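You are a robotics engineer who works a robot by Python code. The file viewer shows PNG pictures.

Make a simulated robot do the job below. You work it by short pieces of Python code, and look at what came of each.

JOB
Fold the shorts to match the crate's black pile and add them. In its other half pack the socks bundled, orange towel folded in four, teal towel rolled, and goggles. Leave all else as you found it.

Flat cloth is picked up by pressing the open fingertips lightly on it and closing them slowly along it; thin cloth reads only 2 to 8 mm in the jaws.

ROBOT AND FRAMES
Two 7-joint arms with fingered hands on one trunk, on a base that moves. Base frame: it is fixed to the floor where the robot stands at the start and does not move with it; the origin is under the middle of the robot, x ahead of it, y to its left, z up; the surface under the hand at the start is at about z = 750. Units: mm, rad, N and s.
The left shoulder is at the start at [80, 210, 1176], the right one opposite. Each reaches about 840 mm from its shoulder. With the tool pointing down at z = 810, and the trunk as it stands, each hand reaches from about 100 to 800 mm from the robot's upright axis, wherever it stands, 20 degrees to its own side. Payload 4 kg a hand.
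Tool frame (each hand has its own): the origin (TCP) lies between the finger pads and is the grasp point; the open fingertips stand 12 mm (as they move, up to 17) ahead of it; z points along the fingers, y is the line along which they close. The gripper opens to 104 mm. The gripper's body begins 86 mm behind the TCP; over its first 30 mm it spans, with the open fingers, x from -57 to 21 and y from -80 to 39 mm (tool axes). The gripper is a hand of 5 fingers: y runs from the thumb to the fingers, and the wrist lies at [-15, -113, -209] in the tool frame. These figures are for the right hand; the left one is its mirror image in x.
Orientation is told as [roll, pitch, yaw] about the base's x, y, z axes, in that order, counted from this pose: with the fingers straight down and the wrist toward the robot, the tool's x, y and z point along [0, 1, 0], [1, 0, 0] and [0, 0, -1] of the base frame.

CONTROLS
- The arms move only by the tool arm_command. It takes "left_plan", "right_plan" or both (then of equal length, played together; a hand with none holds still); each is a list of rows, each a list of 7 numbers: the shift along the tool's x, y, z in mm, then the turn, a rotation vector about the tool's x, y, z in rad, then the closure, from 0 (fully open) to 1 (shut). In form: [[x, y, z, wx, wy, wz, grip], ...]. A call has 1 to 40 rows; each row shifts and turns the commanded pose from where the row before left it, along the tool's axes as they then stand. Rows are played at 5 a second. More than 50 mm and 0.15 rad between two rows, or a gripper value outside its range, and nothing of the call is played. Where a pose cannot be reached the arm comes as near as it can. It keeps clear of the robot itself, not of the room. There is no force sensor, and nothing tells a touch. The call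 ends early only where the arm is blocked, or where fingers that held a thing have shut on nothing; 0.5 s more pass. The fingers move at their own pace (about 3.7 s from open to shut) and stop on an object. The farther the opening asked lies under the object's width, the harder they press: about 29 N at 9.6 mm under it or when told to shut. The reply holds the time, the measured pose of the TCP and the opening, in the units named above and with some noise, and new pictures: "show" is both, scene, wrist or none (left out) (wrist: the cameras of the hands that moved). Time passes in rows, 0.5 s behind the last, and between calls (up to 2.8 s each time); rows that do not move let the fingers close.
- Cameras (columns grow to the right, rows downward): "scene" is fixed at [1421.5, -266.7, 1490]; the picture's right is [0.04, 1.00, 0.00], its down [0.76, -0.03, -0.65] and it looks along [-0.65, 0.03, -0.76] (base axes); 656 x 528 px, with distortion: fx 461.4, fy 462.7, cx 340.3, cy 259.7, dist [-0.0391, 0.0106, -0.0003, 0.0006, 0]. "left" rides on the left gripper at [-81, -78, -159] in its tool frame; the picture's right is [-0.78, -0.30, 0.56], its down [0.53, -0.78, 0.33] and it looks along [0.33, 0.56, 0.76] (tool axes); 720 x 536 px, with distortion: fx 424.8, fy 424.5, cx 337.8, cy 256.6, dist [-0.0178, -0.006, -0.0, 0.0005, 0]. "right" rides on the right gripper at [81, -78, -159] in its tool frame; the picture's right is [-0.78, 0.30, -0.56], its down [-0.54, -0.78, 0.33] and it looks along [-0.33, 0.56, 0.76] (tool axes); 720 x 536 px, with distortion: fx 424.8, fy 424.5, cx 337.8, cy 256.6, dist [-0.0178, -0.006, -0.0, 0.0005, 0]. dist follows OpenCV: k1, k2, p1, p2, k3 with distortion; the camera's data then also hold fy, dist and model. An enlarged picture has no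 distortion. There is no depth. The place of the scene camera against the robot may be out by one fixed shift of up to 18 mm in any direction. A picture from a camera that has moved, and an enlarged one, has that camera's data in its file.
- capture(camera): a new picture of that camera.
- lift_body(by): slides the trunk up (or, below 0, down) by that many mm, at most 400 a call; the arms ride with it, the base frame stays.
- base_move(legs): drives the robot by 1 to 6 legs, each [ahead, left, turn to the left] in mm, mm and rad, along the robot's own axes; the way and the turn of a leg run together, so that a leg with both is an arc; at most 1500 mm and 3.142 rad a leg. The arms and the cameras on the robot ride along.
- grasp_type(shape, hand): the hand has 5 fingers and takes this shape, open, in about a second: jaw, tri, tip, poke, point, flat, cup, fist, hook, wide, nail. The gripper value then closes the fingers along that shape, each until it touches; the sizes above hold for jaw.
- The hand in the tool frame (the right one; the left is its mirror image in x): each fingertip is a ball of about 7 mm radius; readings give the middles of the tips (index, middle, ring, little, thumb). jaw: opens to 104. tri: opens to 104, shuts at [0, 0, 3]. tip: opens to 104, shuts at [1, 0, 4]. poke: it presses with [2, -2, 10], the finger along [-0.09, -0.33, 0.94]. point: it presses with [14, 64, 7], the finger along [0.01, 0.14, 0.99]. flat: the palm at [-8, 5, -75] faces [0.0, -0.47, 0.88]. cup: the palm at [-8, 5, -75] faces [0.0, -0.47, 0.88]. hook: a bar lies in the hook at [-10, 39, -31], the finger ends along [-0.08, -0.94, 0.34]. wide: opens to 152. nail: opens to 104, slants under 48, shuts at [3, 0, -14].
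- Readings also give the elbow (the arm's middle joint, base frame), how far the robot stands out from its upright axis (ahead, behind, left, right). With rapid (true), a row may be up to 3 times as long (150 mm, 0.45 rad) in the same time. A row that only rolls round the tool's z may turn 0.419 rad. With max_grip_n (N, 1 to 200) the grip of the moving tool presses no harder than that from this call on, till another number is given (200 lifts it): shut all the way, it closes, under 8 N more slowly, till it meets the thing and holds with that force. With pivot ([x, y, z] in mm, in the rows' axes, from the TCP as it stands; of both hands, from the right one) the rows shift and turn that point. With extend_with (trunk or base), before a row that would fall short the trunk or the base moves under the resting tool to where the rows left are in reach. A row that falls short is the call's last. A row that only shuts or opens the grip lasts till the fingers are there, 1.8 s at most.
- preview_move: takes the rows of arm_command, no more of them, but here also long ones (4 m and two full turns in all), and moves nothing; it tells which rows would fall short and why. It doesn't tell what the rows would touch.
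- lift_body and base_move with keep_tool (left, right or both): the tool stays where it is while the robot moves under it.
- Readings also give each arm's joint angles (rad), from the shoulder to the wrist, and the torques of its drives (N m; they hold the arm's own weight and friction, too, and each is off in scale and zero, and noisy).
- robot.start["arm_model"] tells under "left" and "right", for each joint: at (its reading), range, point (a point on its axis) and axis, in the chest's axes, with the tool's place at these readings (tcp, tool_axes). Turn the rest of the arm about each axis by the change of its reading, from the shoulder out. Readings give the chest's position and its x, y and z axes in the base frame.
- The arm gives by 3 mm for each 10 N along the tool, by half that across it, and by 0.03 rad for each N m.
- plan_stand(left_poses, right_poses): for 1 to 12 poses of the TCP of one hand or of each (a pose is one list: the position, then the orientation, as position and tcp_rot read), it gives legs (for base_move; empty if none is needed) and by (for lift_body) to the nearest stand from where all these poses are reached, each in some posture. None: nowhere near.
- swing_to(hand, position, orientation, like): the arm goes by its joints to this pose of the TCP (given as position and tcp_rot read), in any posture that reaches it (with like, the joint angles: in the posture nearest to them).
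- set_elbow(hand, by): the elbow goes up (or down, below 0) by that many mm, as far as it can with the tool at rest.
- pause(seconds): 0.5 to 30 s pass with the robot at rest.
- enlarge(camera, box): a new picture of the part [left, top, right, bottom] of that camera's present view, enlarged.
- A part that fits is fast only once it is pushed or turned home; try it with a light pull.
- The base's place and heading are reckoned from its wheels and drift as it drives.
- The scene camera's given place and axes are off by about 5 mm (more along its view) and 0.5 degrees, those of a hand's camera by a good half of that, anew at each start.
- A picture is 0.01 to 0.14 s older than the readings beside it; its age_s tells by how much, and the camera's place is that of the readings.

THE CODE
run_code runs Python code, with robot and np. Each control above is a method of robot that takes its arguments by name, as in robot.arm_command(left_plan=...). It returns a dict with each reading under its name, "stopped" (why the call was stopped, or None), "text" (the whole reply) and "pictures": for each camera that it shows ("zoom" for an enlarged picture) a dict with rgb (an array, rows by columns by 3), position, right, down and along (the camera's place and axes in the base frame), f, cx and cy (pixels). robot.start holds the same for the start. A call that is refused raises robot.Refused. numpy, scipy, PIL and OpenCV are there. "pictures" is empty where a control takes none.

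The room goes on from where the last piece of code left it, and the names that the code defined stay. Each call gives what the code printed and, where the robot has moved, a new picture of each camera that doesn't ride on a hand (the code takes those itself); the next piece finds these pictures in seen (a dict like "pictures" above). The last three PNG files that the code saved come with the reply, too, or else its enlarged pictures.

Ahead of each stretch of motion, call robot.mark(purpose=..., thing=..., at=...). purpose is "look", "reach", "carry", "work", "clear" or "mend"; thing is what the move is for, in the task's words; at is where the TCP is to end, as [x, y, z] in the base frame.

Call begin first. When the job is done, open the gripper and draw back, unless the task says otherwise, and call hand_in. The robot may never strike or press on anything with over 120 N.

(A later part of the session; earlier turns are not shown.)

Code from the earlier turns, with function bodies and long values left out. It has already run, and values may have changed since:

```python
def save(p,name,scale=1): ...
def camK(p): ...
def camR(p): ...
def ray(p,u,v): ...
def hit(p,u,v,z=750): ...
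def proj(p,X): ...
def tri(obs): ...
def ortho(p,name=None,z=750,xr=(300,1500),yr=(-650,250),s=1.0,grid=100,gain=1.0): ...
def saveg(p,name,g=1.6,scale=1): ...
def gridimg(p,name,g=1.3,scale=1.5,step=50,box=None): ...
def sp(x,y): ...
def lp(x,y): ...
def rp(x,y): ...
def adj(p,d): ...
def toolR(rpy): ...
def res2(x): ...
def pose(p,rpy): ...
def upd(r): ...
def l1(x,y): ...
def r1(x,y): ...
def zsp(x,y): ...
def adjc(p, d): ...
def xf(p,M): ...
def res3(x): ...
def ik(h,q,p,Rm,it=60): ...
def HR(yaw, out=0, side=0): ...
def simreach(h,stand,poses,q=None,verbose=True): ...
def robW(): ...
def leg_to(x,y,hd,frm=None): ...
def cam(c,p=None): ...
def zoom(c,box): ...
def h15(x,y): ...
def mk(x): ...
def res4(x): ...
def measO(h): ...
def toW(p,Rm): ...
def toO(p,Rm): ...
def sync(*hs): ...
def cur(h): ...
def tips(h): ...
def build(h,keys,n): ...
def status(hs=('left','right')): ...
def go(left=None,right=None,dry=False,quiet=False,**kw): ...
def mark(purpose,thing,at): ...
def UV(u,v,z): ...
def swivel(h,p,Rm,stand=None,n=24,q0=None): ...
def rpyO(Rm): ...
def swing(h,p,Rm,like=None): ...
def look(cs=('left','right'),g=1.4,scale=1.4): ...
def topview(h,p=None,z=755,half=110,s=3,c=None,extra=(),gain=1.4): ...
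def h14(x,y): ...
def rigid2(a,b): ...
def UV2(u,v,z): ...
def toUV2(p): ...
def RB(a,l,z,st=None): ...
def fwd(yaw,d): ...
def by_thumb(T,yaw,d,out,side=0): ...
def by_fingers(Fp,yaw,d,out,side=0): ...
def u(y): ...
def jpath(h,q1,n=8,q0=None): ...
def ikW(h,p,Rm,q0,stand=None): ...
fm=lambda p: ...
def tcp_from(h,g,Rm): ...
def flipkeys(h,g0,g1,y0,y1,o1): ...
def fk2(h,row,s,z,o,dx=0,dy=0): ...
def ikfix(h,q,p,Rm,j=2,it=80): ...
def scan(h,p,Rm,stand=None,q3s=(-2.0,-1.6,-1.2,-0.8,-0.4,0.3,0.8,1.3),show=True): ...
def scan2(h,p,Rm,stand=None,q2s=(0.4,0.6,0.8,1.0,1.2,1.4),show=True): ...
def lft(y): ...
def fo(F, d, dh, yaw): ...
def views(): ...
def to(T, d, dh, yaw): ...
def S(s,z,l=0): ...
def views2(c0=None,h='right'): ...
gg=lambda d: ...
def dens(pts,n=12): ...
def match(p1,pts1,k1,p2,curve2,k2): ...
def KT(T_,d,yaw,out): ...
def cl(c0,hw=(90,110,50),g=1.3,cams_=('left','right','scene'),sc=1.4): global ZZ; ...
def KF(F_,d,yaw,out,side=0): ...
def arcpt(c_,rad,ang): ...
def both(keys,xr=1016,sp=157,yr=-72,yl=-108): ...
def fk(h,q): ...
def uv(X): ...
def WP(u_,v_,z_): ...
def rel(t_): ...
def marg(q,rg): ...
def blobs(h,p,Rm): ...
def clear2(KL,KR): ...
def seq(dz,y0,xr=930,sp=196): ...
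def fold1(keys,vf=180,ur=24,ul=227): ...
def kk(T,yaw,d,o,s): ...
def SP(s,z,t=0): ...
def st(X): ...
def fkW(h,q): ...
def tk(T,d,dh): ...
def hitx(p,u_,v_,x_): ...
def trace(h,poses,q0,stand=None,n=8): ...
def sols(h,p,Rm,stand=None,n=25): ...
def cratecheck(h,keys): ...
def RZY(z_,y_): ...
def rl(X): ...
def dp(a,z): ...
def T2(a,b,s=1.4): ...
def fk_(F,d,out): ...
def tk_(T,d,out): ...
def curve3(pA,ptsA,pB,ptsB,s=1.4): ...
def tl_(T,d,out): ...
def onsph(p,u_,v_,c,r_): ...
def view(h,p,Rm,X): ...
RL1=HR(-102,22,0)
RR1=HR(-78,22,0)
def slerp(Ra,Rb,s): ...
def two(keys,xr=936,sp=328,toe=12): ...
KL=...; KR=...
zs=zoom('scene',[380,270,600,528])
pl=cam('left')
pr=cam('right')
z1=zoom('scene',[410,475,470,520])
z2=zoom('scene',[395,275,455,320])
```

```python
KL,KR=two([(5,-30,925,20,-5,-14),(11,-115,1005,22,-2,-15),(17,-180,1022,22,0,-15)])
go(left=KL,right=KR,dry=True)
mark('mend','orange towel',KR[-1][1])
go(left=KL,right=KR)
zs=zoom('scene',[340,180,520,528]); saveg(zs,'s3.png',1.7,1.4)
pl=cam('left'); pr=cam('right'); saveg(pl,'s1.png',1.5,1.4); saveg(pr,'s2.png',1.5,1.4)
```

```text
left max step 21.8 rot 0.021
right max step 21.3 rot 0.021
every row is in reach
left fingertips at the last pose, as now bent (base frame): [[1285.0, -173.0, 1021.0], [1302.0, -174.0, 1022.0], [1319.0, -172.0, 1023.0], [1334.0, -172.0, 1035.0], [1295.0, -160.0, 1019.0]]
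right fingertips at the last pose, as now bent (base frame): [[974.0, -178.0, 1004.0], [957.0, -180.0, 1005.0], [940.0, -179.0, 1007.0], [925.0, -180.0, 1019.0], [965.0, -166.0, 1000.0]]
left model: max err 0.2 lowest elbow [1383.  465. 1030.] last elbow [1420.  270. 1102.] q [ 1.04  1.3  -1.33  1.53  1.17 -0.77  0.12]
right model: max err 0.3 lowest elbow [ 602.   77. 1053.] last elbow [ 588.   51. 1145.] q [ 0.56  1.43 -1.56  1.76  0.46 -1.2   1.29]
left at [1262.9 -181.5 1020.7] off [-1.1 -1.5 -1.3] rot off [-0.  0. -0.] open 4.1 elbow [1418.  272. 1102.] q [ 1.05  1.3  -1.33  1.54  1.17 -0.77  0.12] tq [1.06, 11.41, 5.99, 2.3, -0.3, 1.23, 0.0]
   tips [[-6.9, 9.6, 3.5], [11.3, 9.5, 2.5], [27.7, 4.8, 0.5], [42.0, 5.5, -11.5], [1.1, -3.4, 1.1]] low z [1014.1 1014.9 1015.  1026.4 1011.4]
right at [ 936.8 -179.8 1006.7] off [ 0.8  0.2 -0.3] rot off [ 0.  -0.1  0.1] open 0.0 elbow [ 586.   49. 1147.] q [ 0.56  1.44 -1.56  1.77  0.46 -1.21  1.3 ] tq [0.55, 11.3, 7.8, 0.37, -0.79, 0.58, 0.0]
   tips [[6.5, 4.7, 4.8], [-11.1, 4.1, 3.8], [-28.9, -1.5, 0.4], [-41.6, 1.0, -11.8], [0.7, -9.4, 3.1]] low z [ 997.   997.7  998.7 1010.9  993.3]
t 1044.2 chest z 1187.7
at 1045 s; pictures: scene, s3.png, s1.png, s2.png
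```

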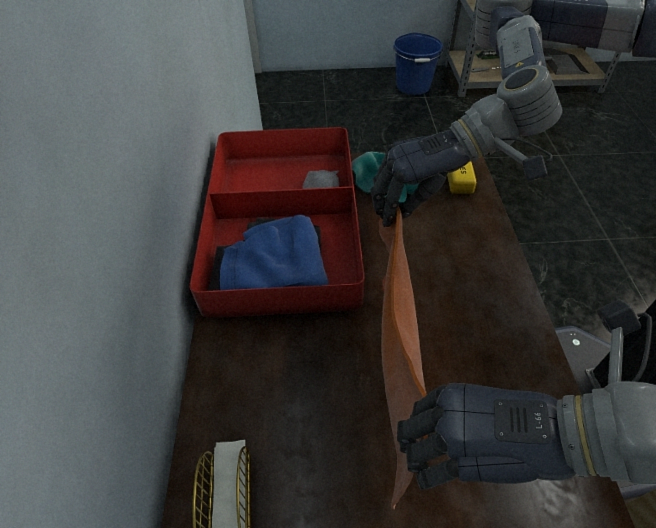

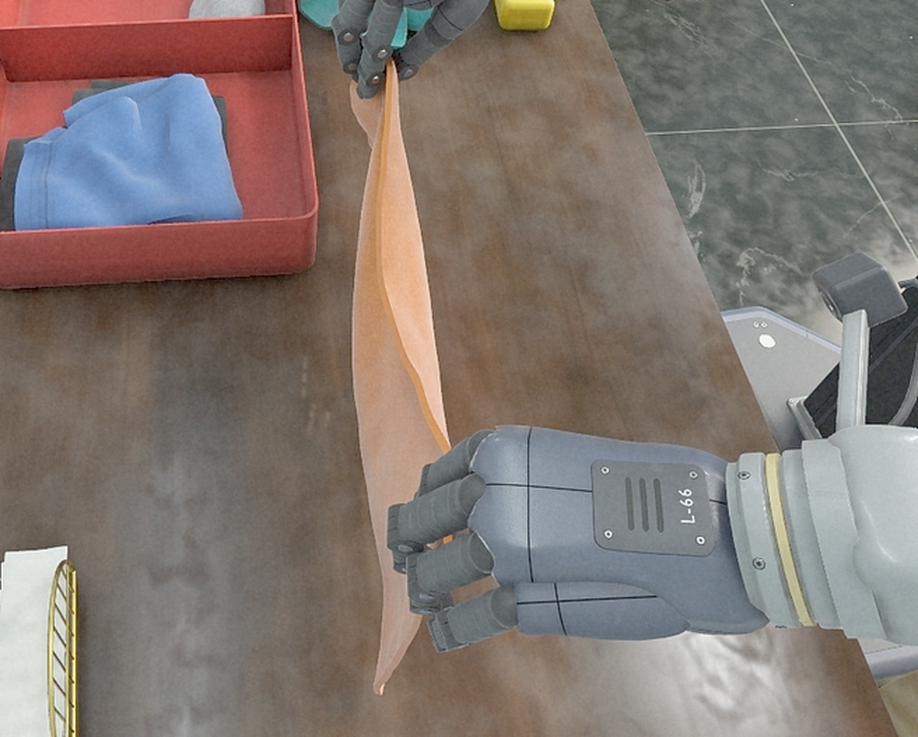

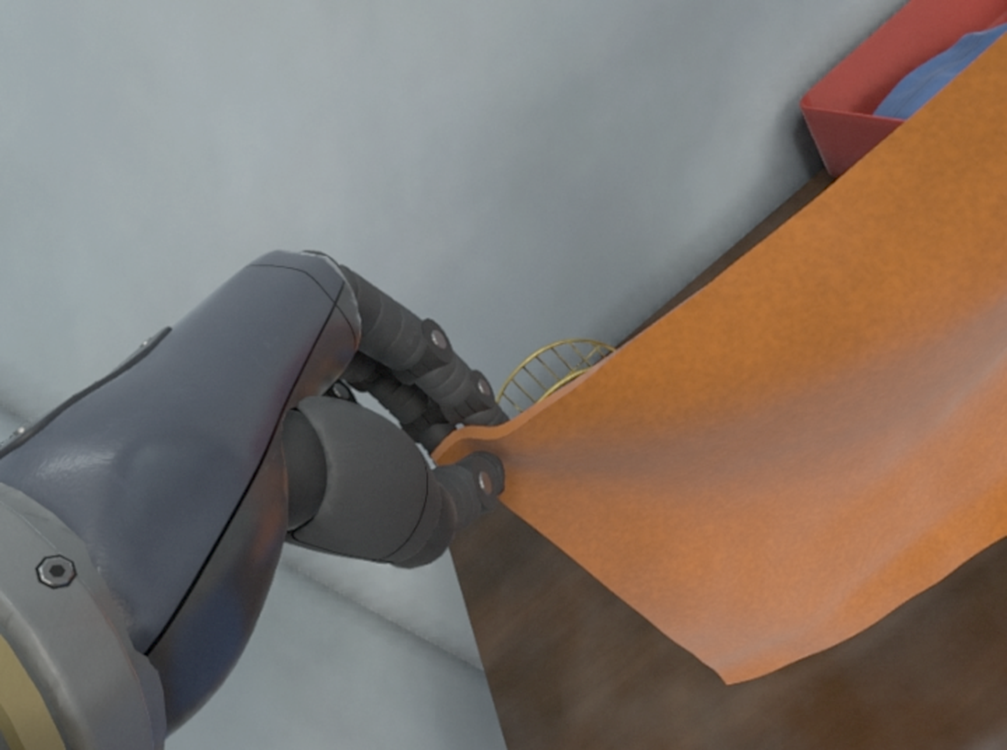

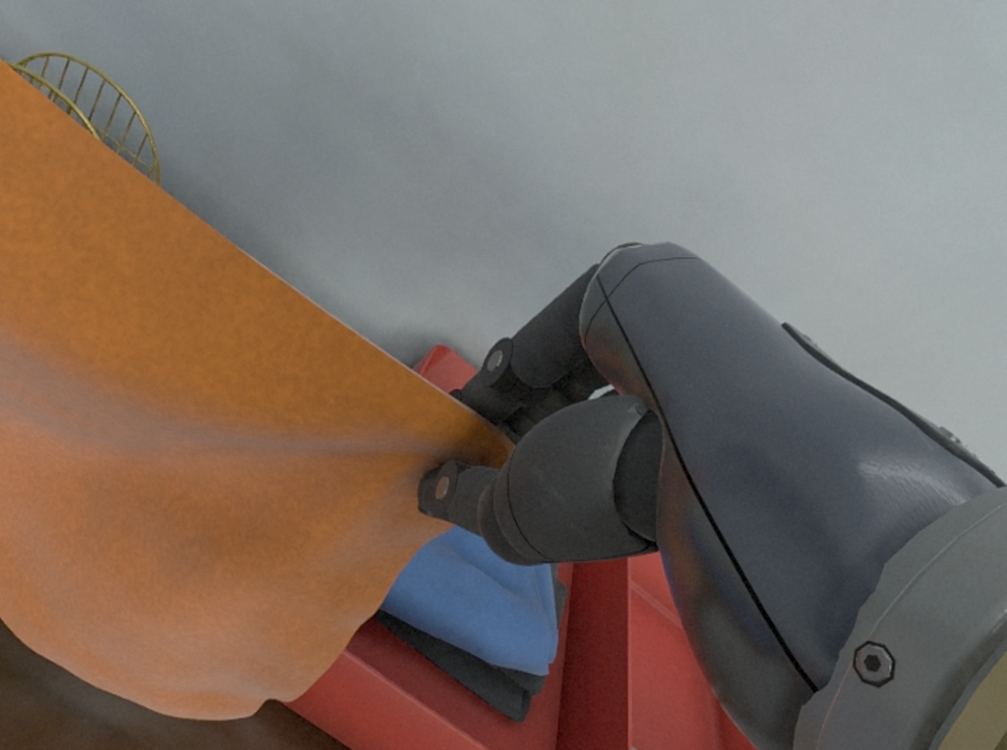

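```python
zs=zoom('scene',[340,180,520,528]); pl=cam('left'); pr=cam('right')
print(tri([(zs,380/1.4,693/1.4),(pl,728/1.4,684/1.4)]))
def hity(p,u_,v_,y_):
    r_=ray(p,u_,v_); o=np.array(p['position'],float); return o+r_*(y_-o[1])/r_[1]
for a,b in [(850,635),(1000,537)]: print([hity(pl,a/1.4,b/1.4,yy).round() for yy in (-170,-185)])
for a,b in [(30,650),(180,717),(255,712),(290,700)]: print([hity(pr,a/1.4,b/1.4,yy).round() for yy in (-165,-180,-195)])
saveg(zs,'s3.png',1.7,1.4)
```

```text
(array([1273.80197514, -194.9768752 ,  775.83259152]), [np.float64(0.7309043300284227), np.float64(0.7309043300285316)])
[array([1206., -170.,  800.]), array([1205., -185.,  764.])]
[array([1122., -170.,  793.]), array([1113., -185.,  756.])]
[array([1011., -165.,  751.]), array([1013., -180.,  707.]), array([1016., -195.,  664.])]
[array([ 933., -165.,  784.]), array([ 927., -180.,  745.]), array([ 921., -195.,  705.])]
[array([ 913., -165.,  832.]), array([ 904., -180.,  798.]), array([ 896., -195.,  764.])]
[array([ 909., -165.,  859.]), array([ 899., -180.,  828.]), array([ 890., -195.,  797.])]
at 1047 s; pictures: s3.png
```

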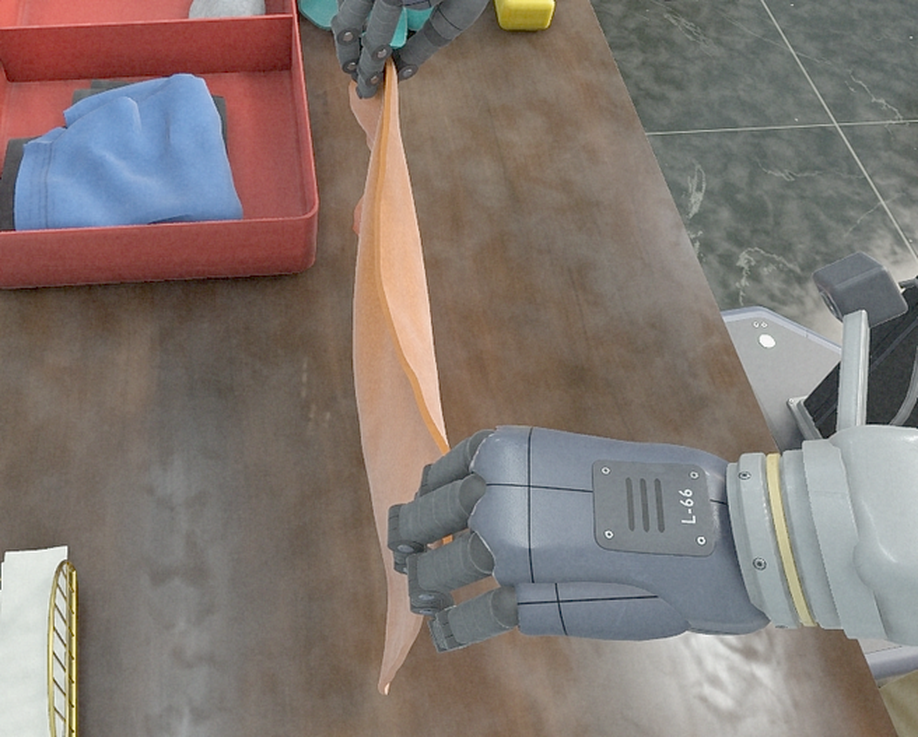

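```python
KL,KR=two([(3,-168,1008,24,0,-15),(7,-138,997,25,0,-15),(11,-104,990,26,-2,-15),(15,-70,979,26,-3,-15)])
mark('work','orange towel',[936,20,836])
go(left=KL,right=KR,quiet=True)
zs=zoom('scene',[360,180,560,528]); saveg(zs,'s3.png',1.7,1.4)
pl=cam('left'); pr=cam('right'); saveg(pl,'s1.png',1.5,1.4); saveg(pr,'s2.png',1.5,1.4)
```

```text
at 1051 s; pictures: scene, s3.png, s1.png, s2.png
```

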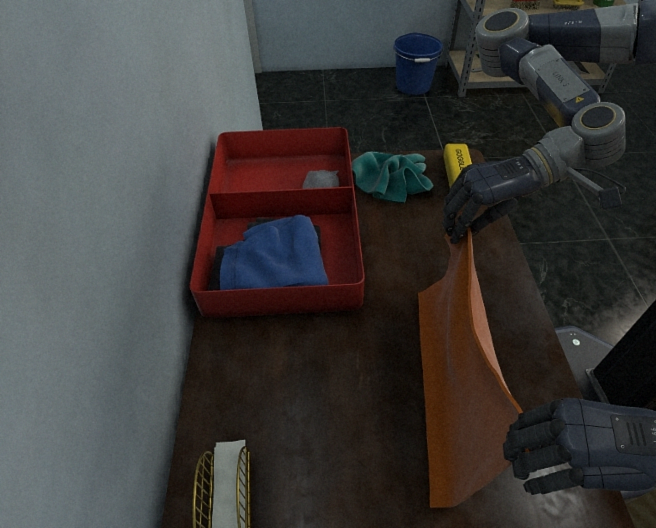

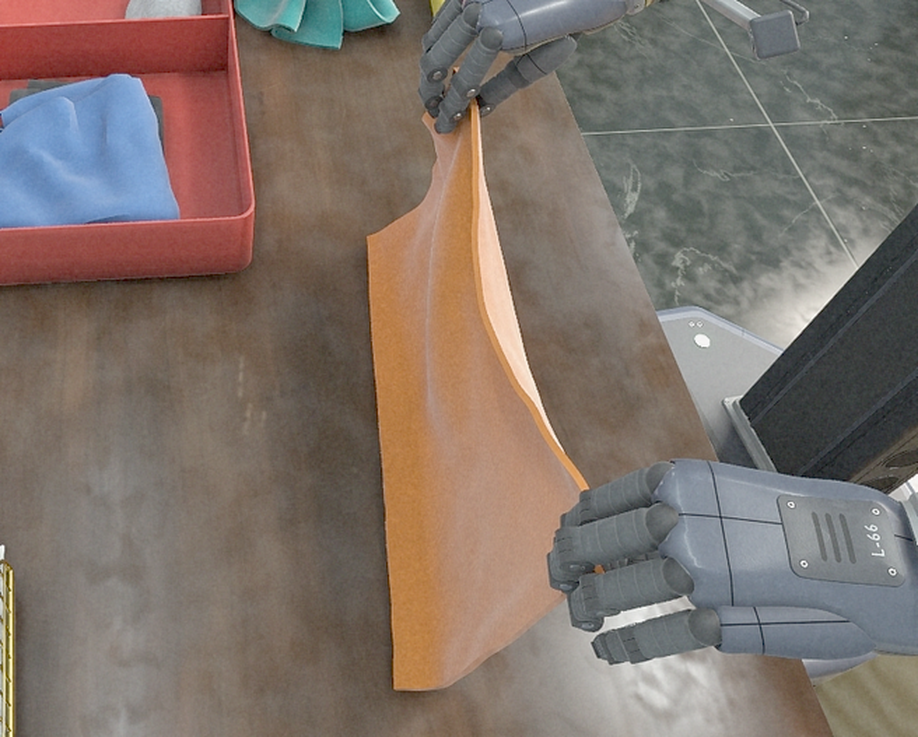

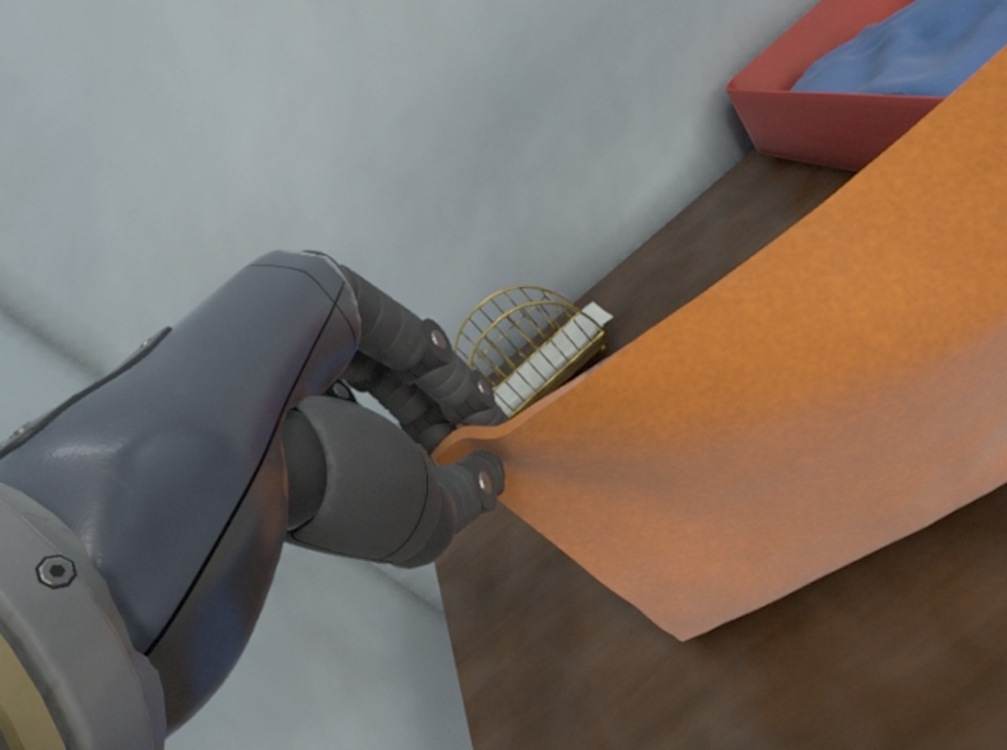

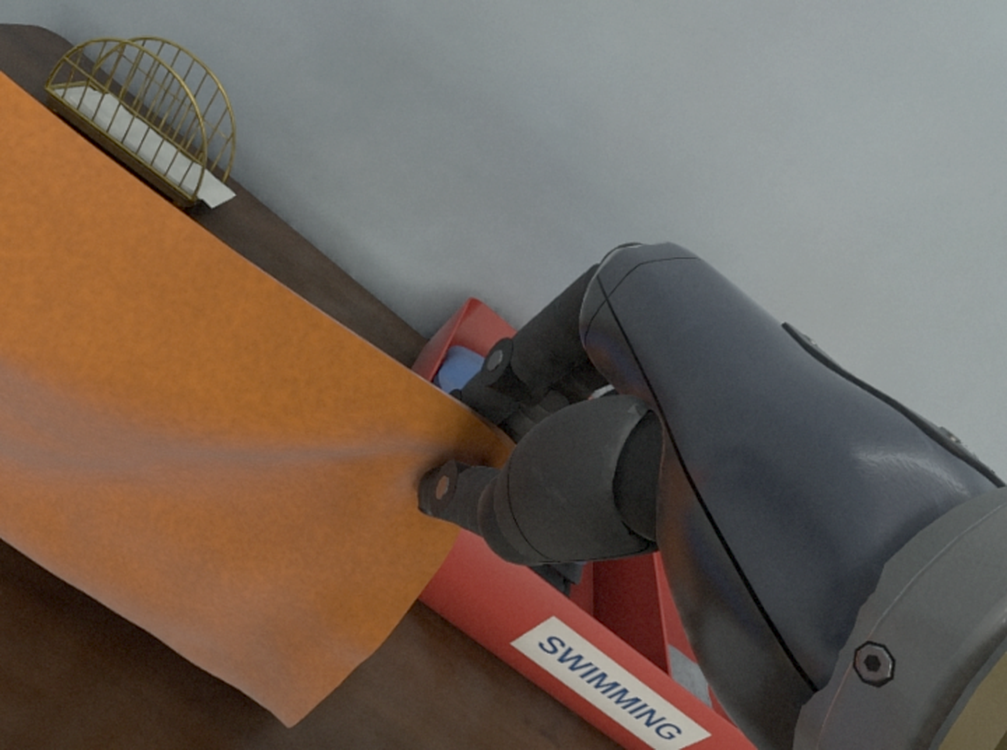

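```python
print([hit(zs,a/1.4,b/1.4,754).round() for a,b in [(367,237),(393,689)]])
KL,KR=two([(5,-38,935,22,4,-15),(10,-12,885,14,8,-15),(13,-6,868,6,10,-14)])
go(left=KL,right=KR,quiet=True)
zs=zoom('scene',[380,260,600,528]); saveg(zs,'s3.png',1.7,1.4)
pl=cam('left'); pr=cam('right'); saveg(pl,'s1.png',1.5,1.4); saveg(pr,'s2.png',1.5,1.4)
```

```text
[array([ 894., -101.,  754.]), array([1269., -141.,  754.])]
at 1055 s; pictures: scene, s3.png, s1.png, s2.png
```

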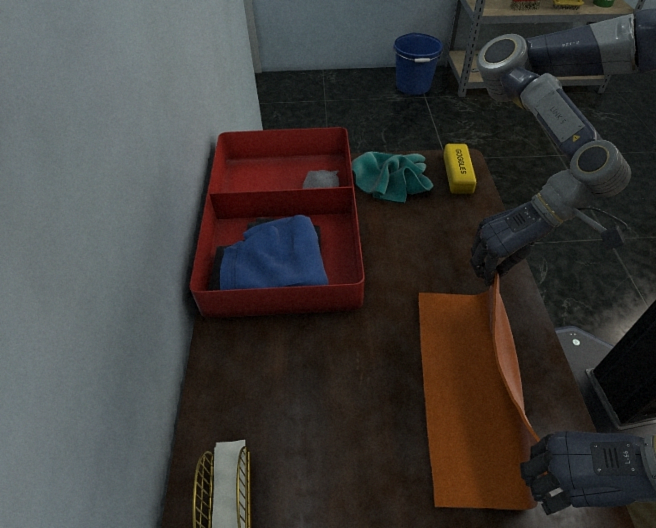

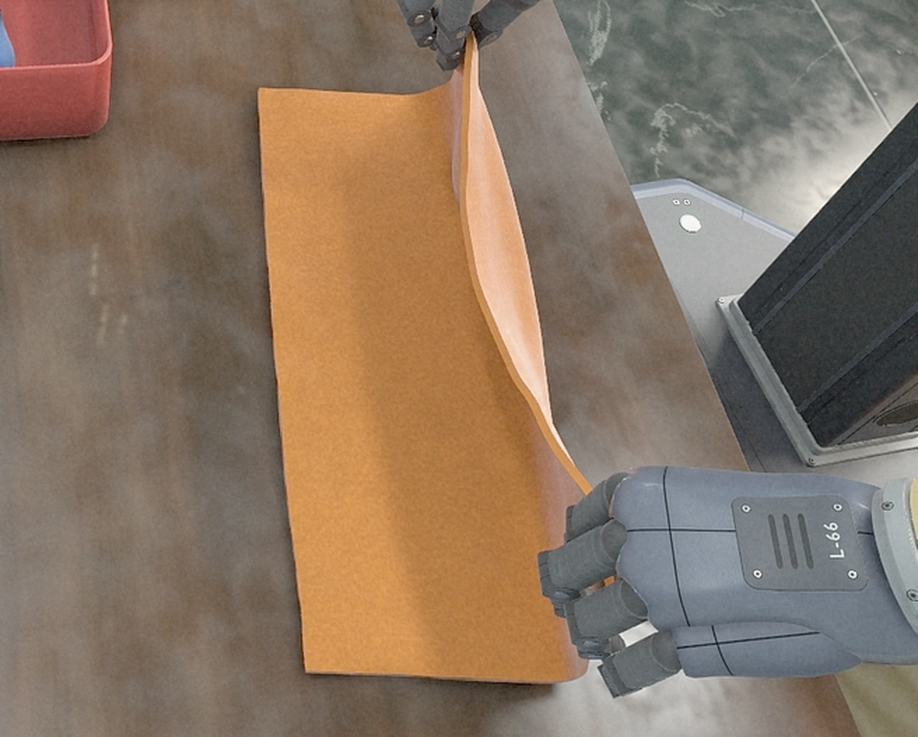

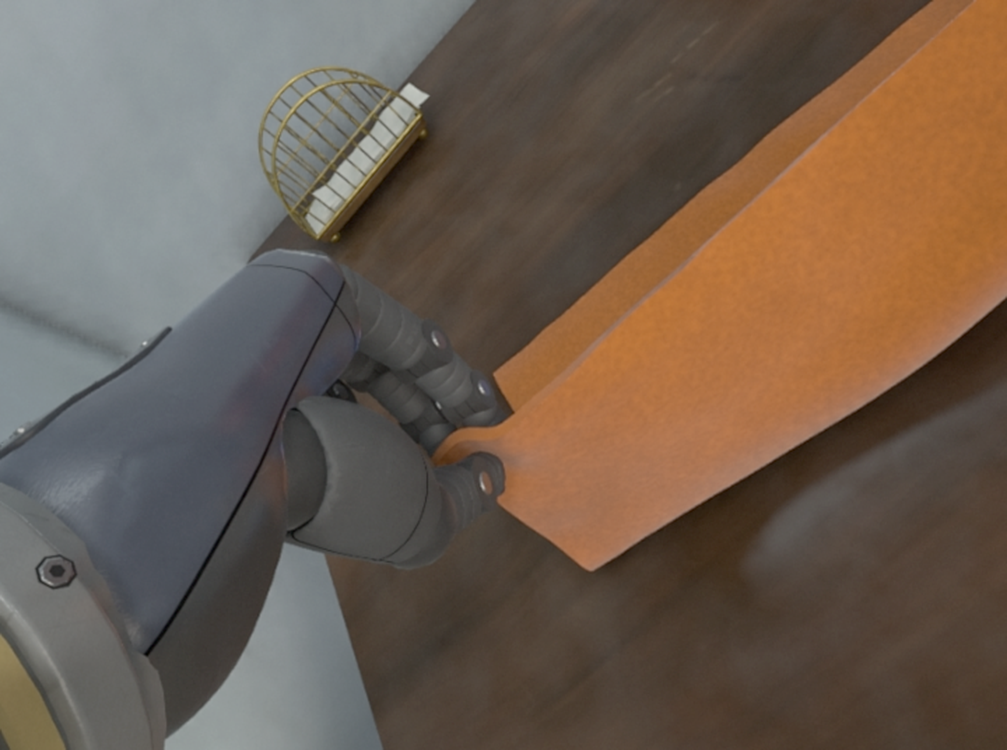

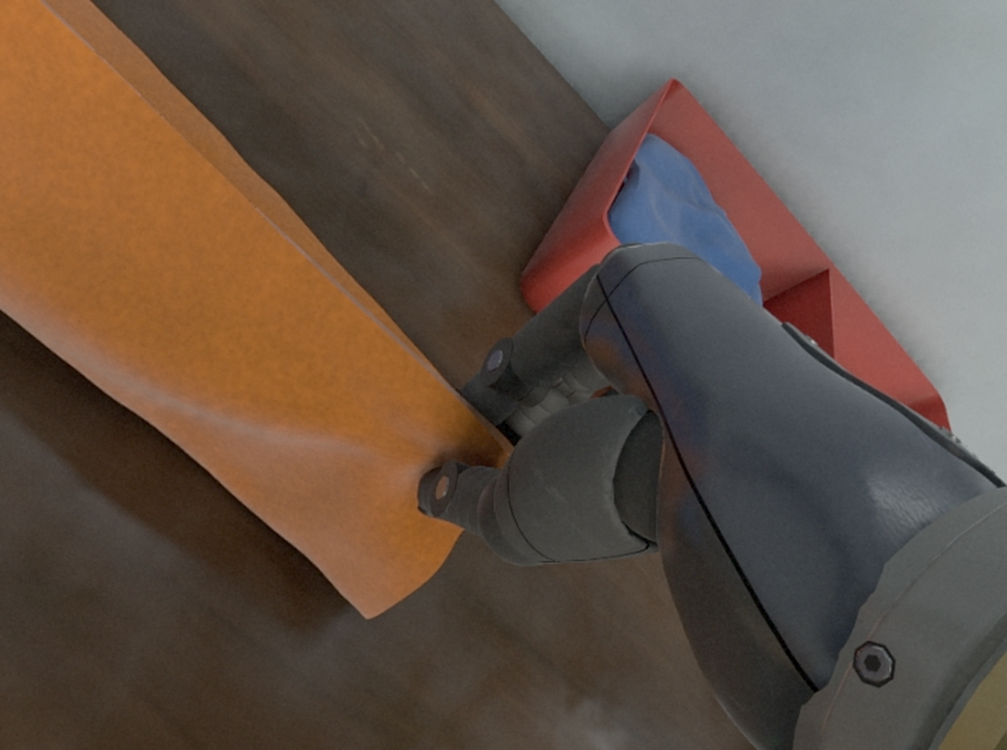

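```python
A=hit(zs,258/1.4,88/1.4,754); B=hit(zs,305/1.4,671/1.4,754); e_=(B-A)/np.linalg.norm(B-A); n_=np.array([-e_[1],e_[0],0]); ang=np.degrees(np.arctan2(e_[1],e_[0]))
print(A.round(),B.round(),np.linalg.norm(B-A),ang, hit(pl,496/1.4,372/1.4,754).round())
def foldk(keys,ir=31,il=15,toe=10):
    KR=[(k,np.r_[(A+ir*e_+vr*n_)[:2],zr],HR(-90+ang+toe,o),1.0) for k,vl,zl,vr,zr,o in keys]
    KL=[(k,np.r_[(B-il*e_+vl*n_)[:2],zl],HR(-90+ang-toe,o),1.0) for k,vl,zl,vr,zr,o in keys]
    return KL,KR
KL,KR=foldk([(5,92,862,84,848,-8),(10,48,835,52,824,-24),(15,17,793,29,786,-33)])
go(left=KL,right=KR,dry=True); print(clear2(KL,KR))
```

```text
[ 893. -100.  754.] [1269. -133.  754.] 377.16767606068163 -5.043791187386927 [1267. -134.  754.]
left max step 11.2 rot 0.056
right max step 9.6 rot 0.056
every row is in reach
left fingertips at the last pose, as now bent (base frame): [[1274.0, -103.0, 784.0], [1292.0, -107.0, 785.0], [1308.0, -108.0, 790.0], [1321.0, -120.0, 799.0], [1285.0, -95.0, 794.0]]
right fingertips at the last pose, as now bent (base frame): [[960.0, -68.0, 779.0], [943.0, -69.0, 781.0], [926.0, -70.0, 787.0], [913.0, -80.0, 796.0], [952.0, -58.0, 788.0]]
left model: max err 0.0 lowest elbow [1413.  387. 1048.] last elbow [1334.  149. 1092.] q [ 0.52  1.24 -1.57  0.79  1.34 -1.28 -0.09]
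right model: max err 0.3 lowest elbow [ 653.   54. 1055.] last elbow [ 653.   54. 1055.] q [ 0.34  1.11 -1.53  1.19  1.07 -1.39  0.91]
[(146, 329), (142, 330), (139, 331), (135, 331), (131, 332), (128, 332), (125, 332), (121, 332), (118, 331), (114, 331), (112, 331), (110, 331), (109, 331), (107, 331), (105, 331)]
at 1055 s; pictures: scene
```

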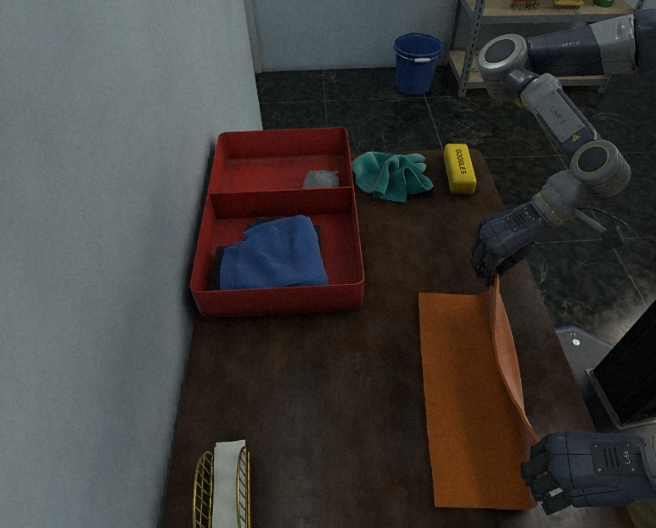

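```python
KL,KR=foldk([(5,92,862,84,848,-8),(10,48,835,52,824,-24),(15,17,793,29,786,-33)],ir=32,il=16.5)
mark('work','orange towel',KR[-1][1])
go(left=KL,right=KR)
zs=zoom('scene',[380,260,600,528]); saveg(zs,'s3.png',1.7,1.4)
pl=cam('left'); pr=cam('right'); saveg(pl,'s1.png',1.5,1.4); saveg(pr,'s2.png',1.5,1.4)
```

```text
left at [1253.  -115.3  792.1] off [-0.8 -0.3 -0.9] rot off [ 0.   0.1 -0. ] open 4.1 elbow [1335.  151. 1091.] q [ 0.53  1.24 -1.56  0.82  1.33 -1.28 -0.08] tq [0.9, 14.07, 3.74, 2.14, -0.21, 0.23, -0.01]
   tips [[-6.9, 9.6, 3.5], [11.3, 9.5, 2.5], [27.7, 4.8, 0.5], [42.0, 5.5, -11.5], [0.7, -3.6, 1.1]] low z [777.  777.8 782.  791.6 786.1]
right at [927.4 -73.7 786.3] off [-0.1  0.4  0.3] rot off [-0.1 -0.1  0.2] open 0.0 elbow [ 651.   55. 1050.] q [ 0.35  1.1  -1.51  1.21  1.05 -1.41  0.92] tq [0.64, 11.36, 5.6, 3.85, -0.14, 0.21, 0.05]
   tips [[6.2, 3.7, 4.0], [-11.6, 3.5, 3.6], [-28.9, -1.5, 0.4], [-41.6, 1.0, -11.8], [0.7, -9.4, 3.1]] low z [773.9 774.4 779.7 788.6 781.8]
t 1058.5 chest z 1187.6
at 1059 s; pictures: scene, s3.png, s1.png, s2.png
```

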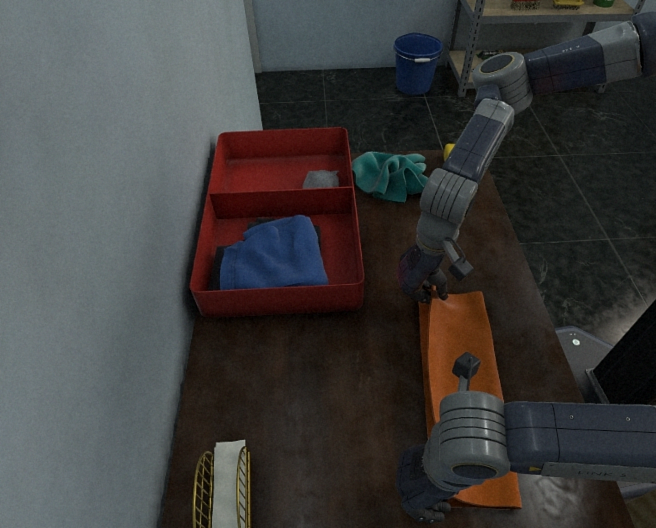

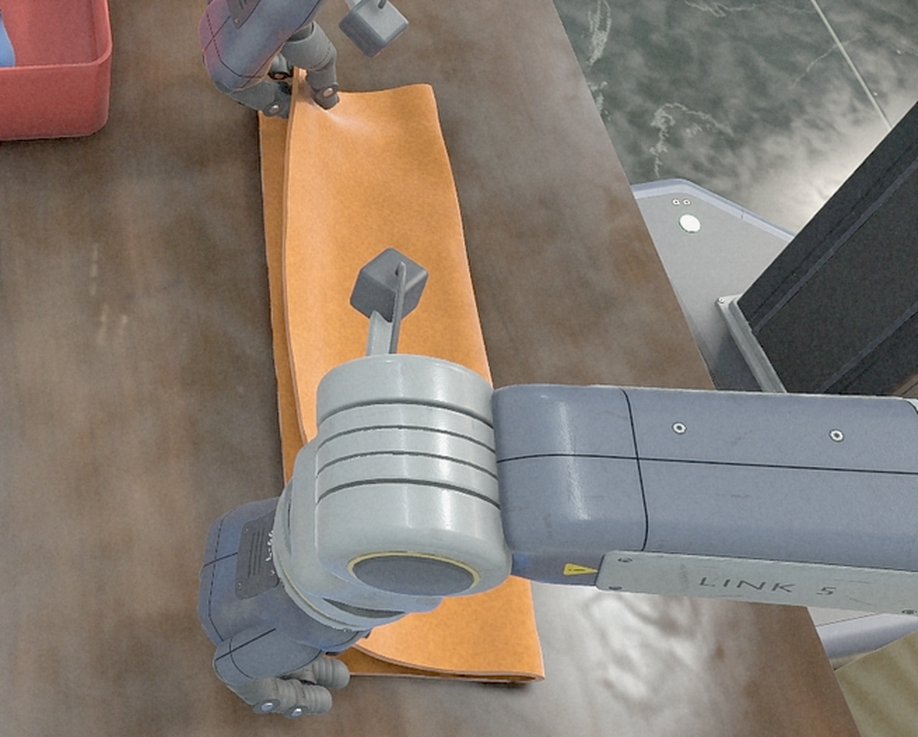

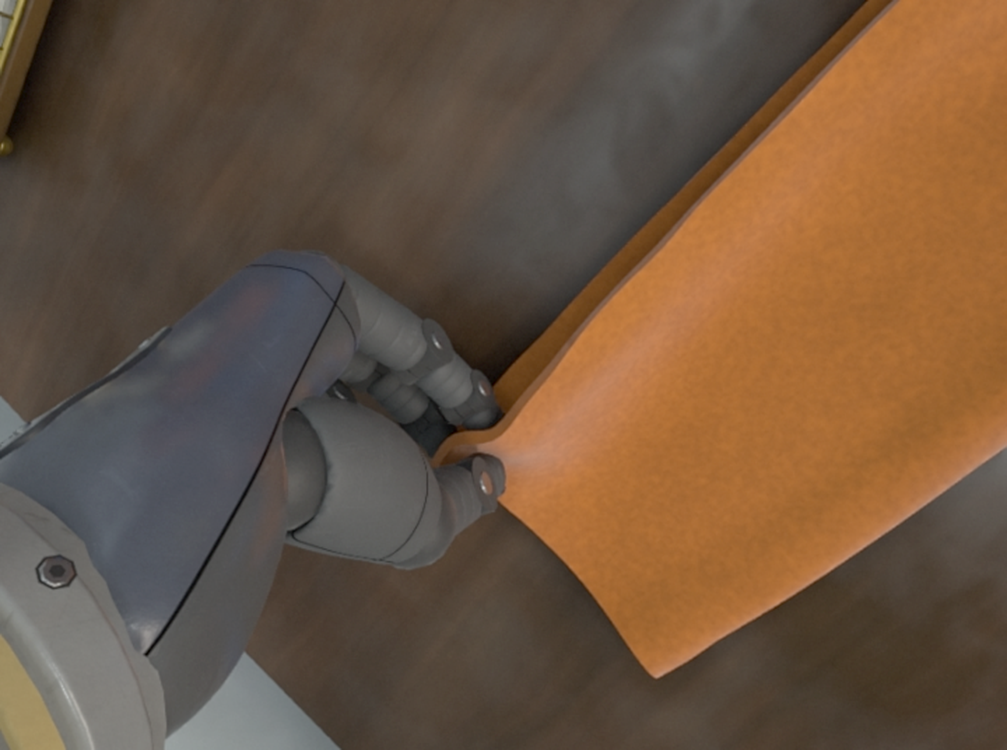

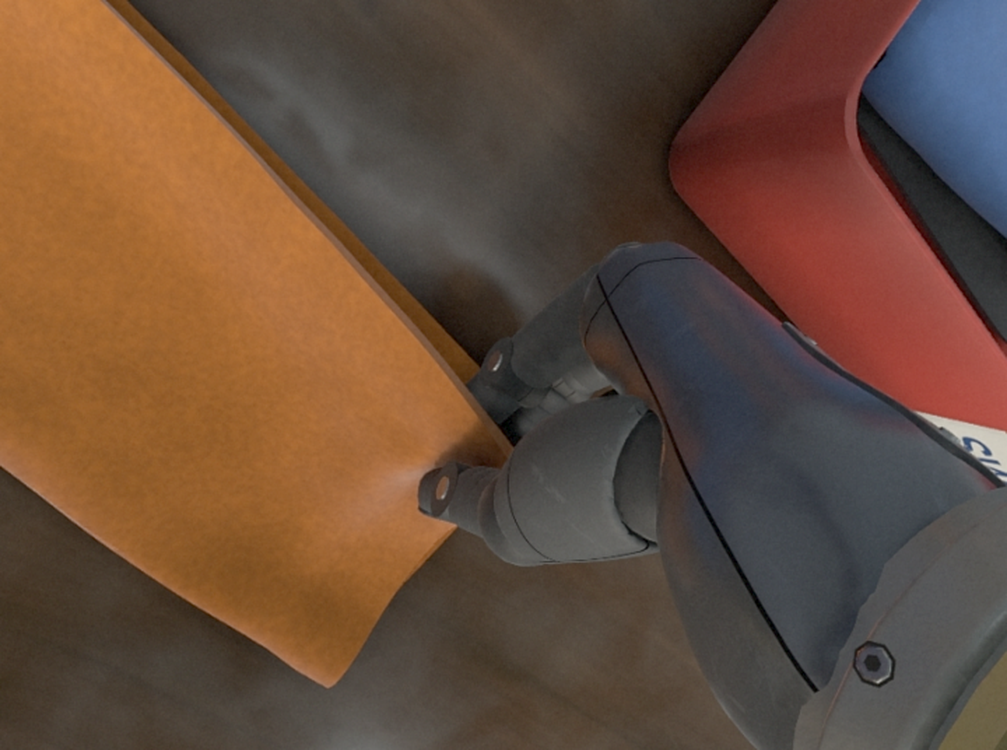

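```python
print([ ((hit(zs,a/1.4,b/1.4,760)-A)@n_).round() for a,b in [(432,86),(465,250),(543,676)]])
KL,KR=foldk([(4,13,774,29,772,-35)],ir=32,il=16.5)
def rel(K):
    k,p_,R_,g_=K[-1]
    return K+[(k+3,p_+[0,0,5],R_,gg(32)),(k+7,p_-26*n_+[0,0,12],R_,gg(46)),(k+10,p_-46*n_+[0,0,40],R_,gg(54))]
KL=rel(KL);KR=rel(KR)
go(left=KL,right=KR,dry=True); print(cratecheck('right',KR))
```

```text
[np.float64(123.0), np.float64(124.0), np.float64(121.0)]
left max step 13.9 rot 0.009
right max step 13.9 rot 0.009
every row is in reach
left fingertips at the last pose, as now bent (base frame): [[1270.0, -153.0, 805.0], [1288.0, -157.0, 806.0], [1304.0, -158.0, 811.0], [1316.0, -170.0, 820.0], [1280.0, -145.0, 815.0]]
right fingertips at the last pose, as now bent (base frame): [[958.0, -114.0, 807.0], [941.0, -115.0, 807.0], [924.0, -116.0, 813.0], [911.0, -126.0, 822.0], [951.0, -104.0, 814.0]]
left model: max err 0.3 lowest elbow [1317.  137. 1085.] last elbow [1270.  100. 1111.] q [ 0.24  1.31 -1.49  0.34  1.42 -1.32 -0.29]
right model: max err 0.3 lowest elbow [ 661.   55. 1046.] last elbow [ 676.   38. 1073.] q [ 0.25  1.18 -1.43  0.97  1.15 -1.44  0.75]
(np.float64(1.2), 'row', 14, 'blob', 2, 'wall', 2)
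at 1059 s; pictures: scene
```

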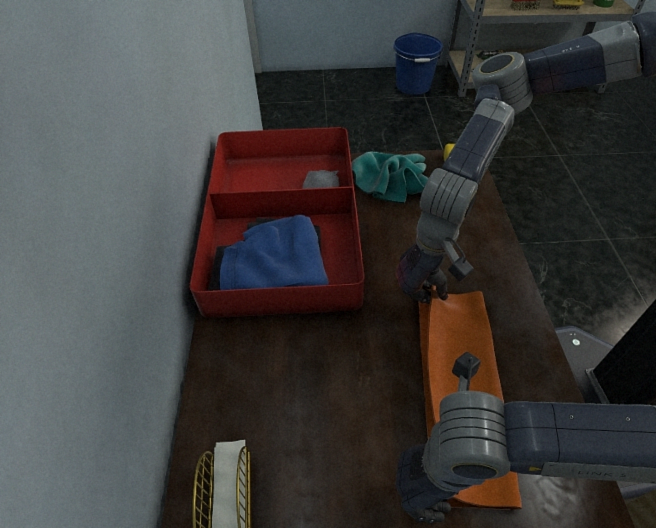

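```python
KL,KR=foldk([(4,13,774,29,772,-35)],ir=32,il=16.5)
def rel(K,yaw,back):
    k,p_,R_,g_=K[-1]
    return K+[(k+3,p_+[0,0,5],R_,gg(32)),(k+7,p_-back*n_+[0,0,10],HR(yaw,-28),gg(44)),(k+10,p_-(back+12)*n_+[0,0,36],HR(yaw,-16),gg(56)),(k+14,p_-(back+8)*n_+[0,0,90],HR(yaw,-5),gg(66))]
KL=rel(KL,-100+ang,18);KR=rel(KR,-80+ang,25)
go(left=KL,right=KR,dry=True); print(cratecheck('right',KR))
mark('clear','orange towel',KR[-1][1])
go(left=KL,right=KR,max_grip_n=200)
zs=zoom('scene',[380,260,600,528]); saveg(zs,'s3.png',1.7,1.4)
pl=cam('left'); pr=cam('right'); saveg(pl,'s1.png',1.5,1.4); saveg(pr,'s2.png',1.5,1.4)
```

```text
left max step 15.8 rot 0.070
right max step 15.8 rot 0.070
every row is in reach
left fingertips at the last pose, as now bent (base frame): [[1270.0, -136.0, 859.0], [1288.0, -140.0, 860.0], [1305.0, -139.0, 863.0], [1319.0, -145.0, 875.0], [1281.0, -125.0, 863.0]]
right fingertips at the last pose, as now bent (base frame): [[959.0, -103.0, 858.0], [942.0, -104.0, 858.0], [925.0, -103.0, 862.0], [911.0, -107.0, 874.0], [952.0, -91.0, 859.0]]
left model: max err 0.2 lowest elbow [1364.  182. 1083.] last elbow [1394.  225. 1086.] q [ 0.87  1.23 -1.51  1.29  1.21 -0.98  0.03]
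right model: max err 0.2 lowest elbow [ 661.   55. 1046.] last elbow [ 610.   60. 1073.] q [ 0.5   1.17 -1.6   1.63  0.65 -1.36  1.23]
(np.float64(20.4), 'row', 13, 'blob', 2, 'wall', 2)
left at [1250.8 -145.8  863.6] off [-0.4 -0.8 -0.4] rot off [ 0.1  0.1 -0.1] open 51.1 elbow [1393.  227. 1087.] q [ 0.87  1.23 -1.51  1.29  1.21 -0.98  0.03] tq [-0.05, 11.11, 5.37, 2.52, -0.02, 0.81, -0.09]
   tips [[-6.2, 32.9, 4.0], [10.6, 32.6, 4.6], [27.9, 32.4, -0.7], [43.0, 34.4, -12.2], [0.5, -34.0, 3.0]] low z [849.7 849.1 854.3 865.6 856.6]
right at [ 924.1 -106.9  862.2] off [-0.5  0.2  0.2] rot off [-0.   0.1  0. ] open 51.3 elbow [ 608.   59. 1078.] q [ 0.5   1.19 -1.61  1.64  0.66 -1.36  1.25] tq [-0.01, 10.33, 7.11, 2.46, -0.42, 0.54, 0.0]
   tips [[6.5, 33.4, 4.4], [-10.9, 33.4, 3.8], [-28.1, 34.1, -0.7], [-42.5, 34.2, -11.7], [-0.6, -34.2, 2.7]] low z [847.9 848.5 853.  864.  855.5]
t 1062.7 chest z 1188.0
at 1063 s; pictures: scene, s3.png, s1.png, s2.png
```

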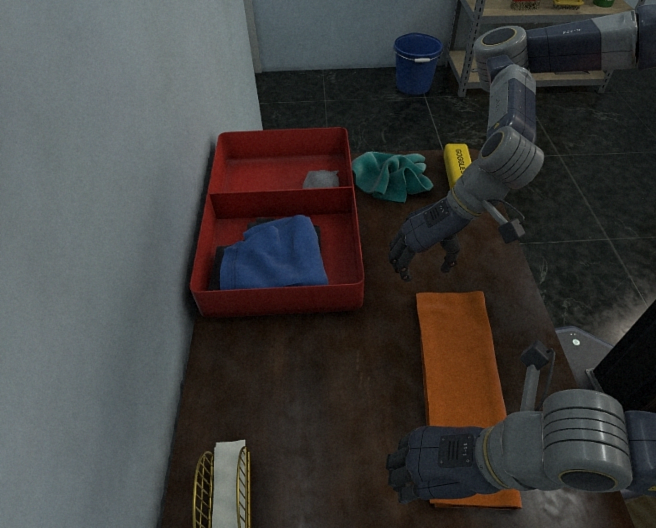

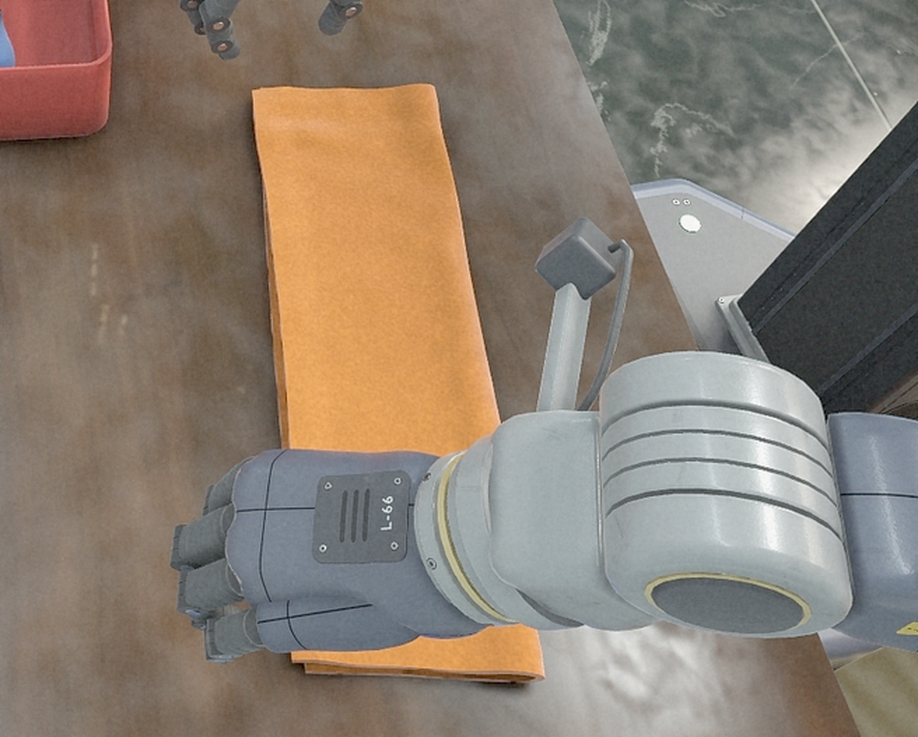

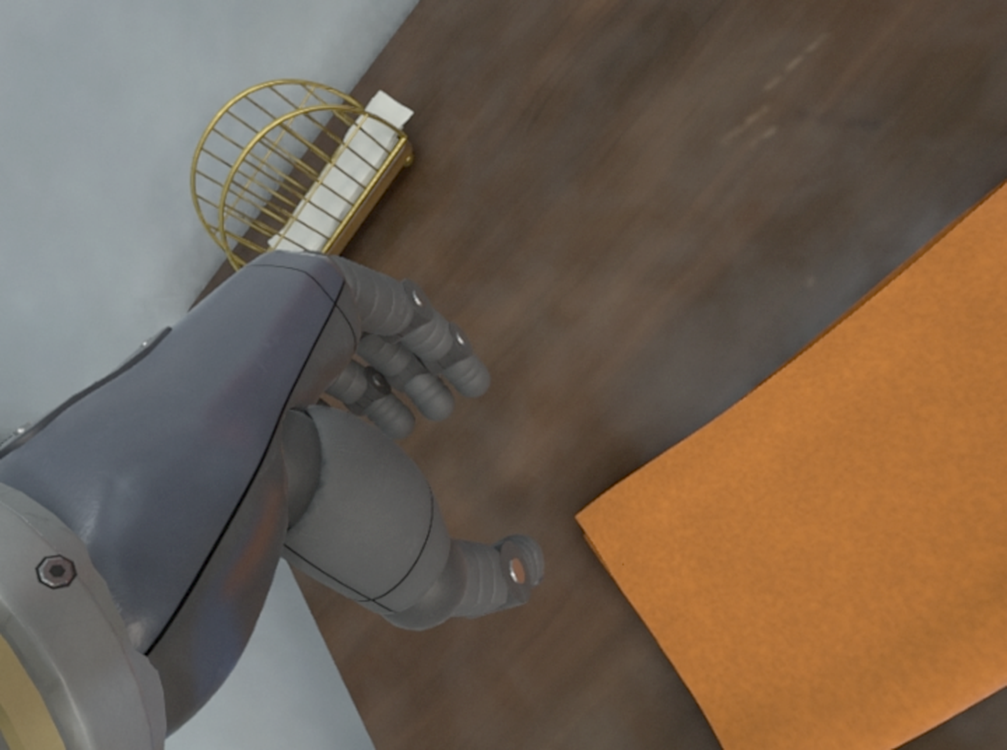

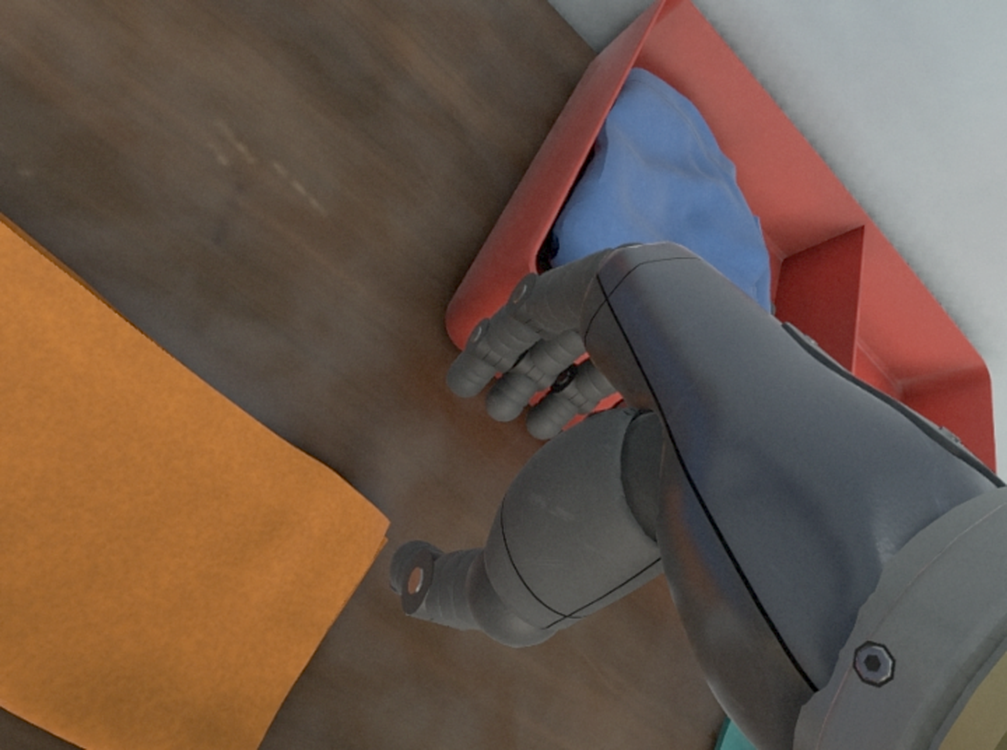

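```python
for nm,P_ in dict(a=hit(pr,389/1.4,520/1.4,758),b=hit(pl,576/1.4,517/1.4,758),a2=hit(zs,252/1.4,90/1.4,758),b2=hit(zs,291/1.4,657/1.4,758),b3=hit(zs,305/1.4,671/1.4,754),fa=hit(zs,434/1.4,85/1.4,760),fb=hit(zs,545/1.4,676/1.4,760)).items():
    print(nm,round((P_-A)@e_),round((P_-A)@n_))
C=A+186*e_+66*n_; C[2]=767
RP=HR(ang,0)
KR=[(8,np.array([1000,-75,900.]),HR(-48,2),gg(76)),(17,C+[0,0,50],RP,gg(84)),(21,C+[0,0,12],RP,gg(84))]
KL=[(10,np.array([1340,-175,1000.]),HR(-108,20),gg(60)),(21,np.array([1345,-185,1040.]),HR(-112,28),gg(60))]
go(left=KL,right=KR,dry=True); print(min(clear2(KL,KR)))
```

```text
a 6 -7
b 374 -10
a2 5 -5
b2 372 -7
b3 377 0
fa -3 124
fb 375 123
left max step 22.6 rot 0.044
right max step 16.7 rot 0.083
every row is in reach
left fingertips at the last pose, as now bent (base frame): [[1358.0, -193.0, 1051.0], [1374.0, -199.0, 1051.0], [1391.0, -203.0, 1055.0], [1406.0, -205.0, 1066.0], [1385.0, -139.0, 1021.0]]
right fingertips at the last pose, as now bent (base frame): [[1144.0, -35.0, 775.0], [1143.0, -51.0, 775.0], [1143.0, -69.0, 779.0], [1143.0, -84.0, 791.0], [1076.0, -37.0, 776.0]]
left model: max err 0.1 lowest elbow [1413.  278. 1076.] last elbow [1413.  278. 1076.] q [ 1.07  1.22 -1.1   1.22  1.68 -0.88 -0.66]
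right model: max err 0.2 lowest elbow [ 694.   43. 1058.] last elbow [ 694.   43. 1058.] q [ 0.19  1.11 -1.67  1.15  1.47 -0.71 -0.48]
(146, 333)
at 1063 s; pictures: scene
```

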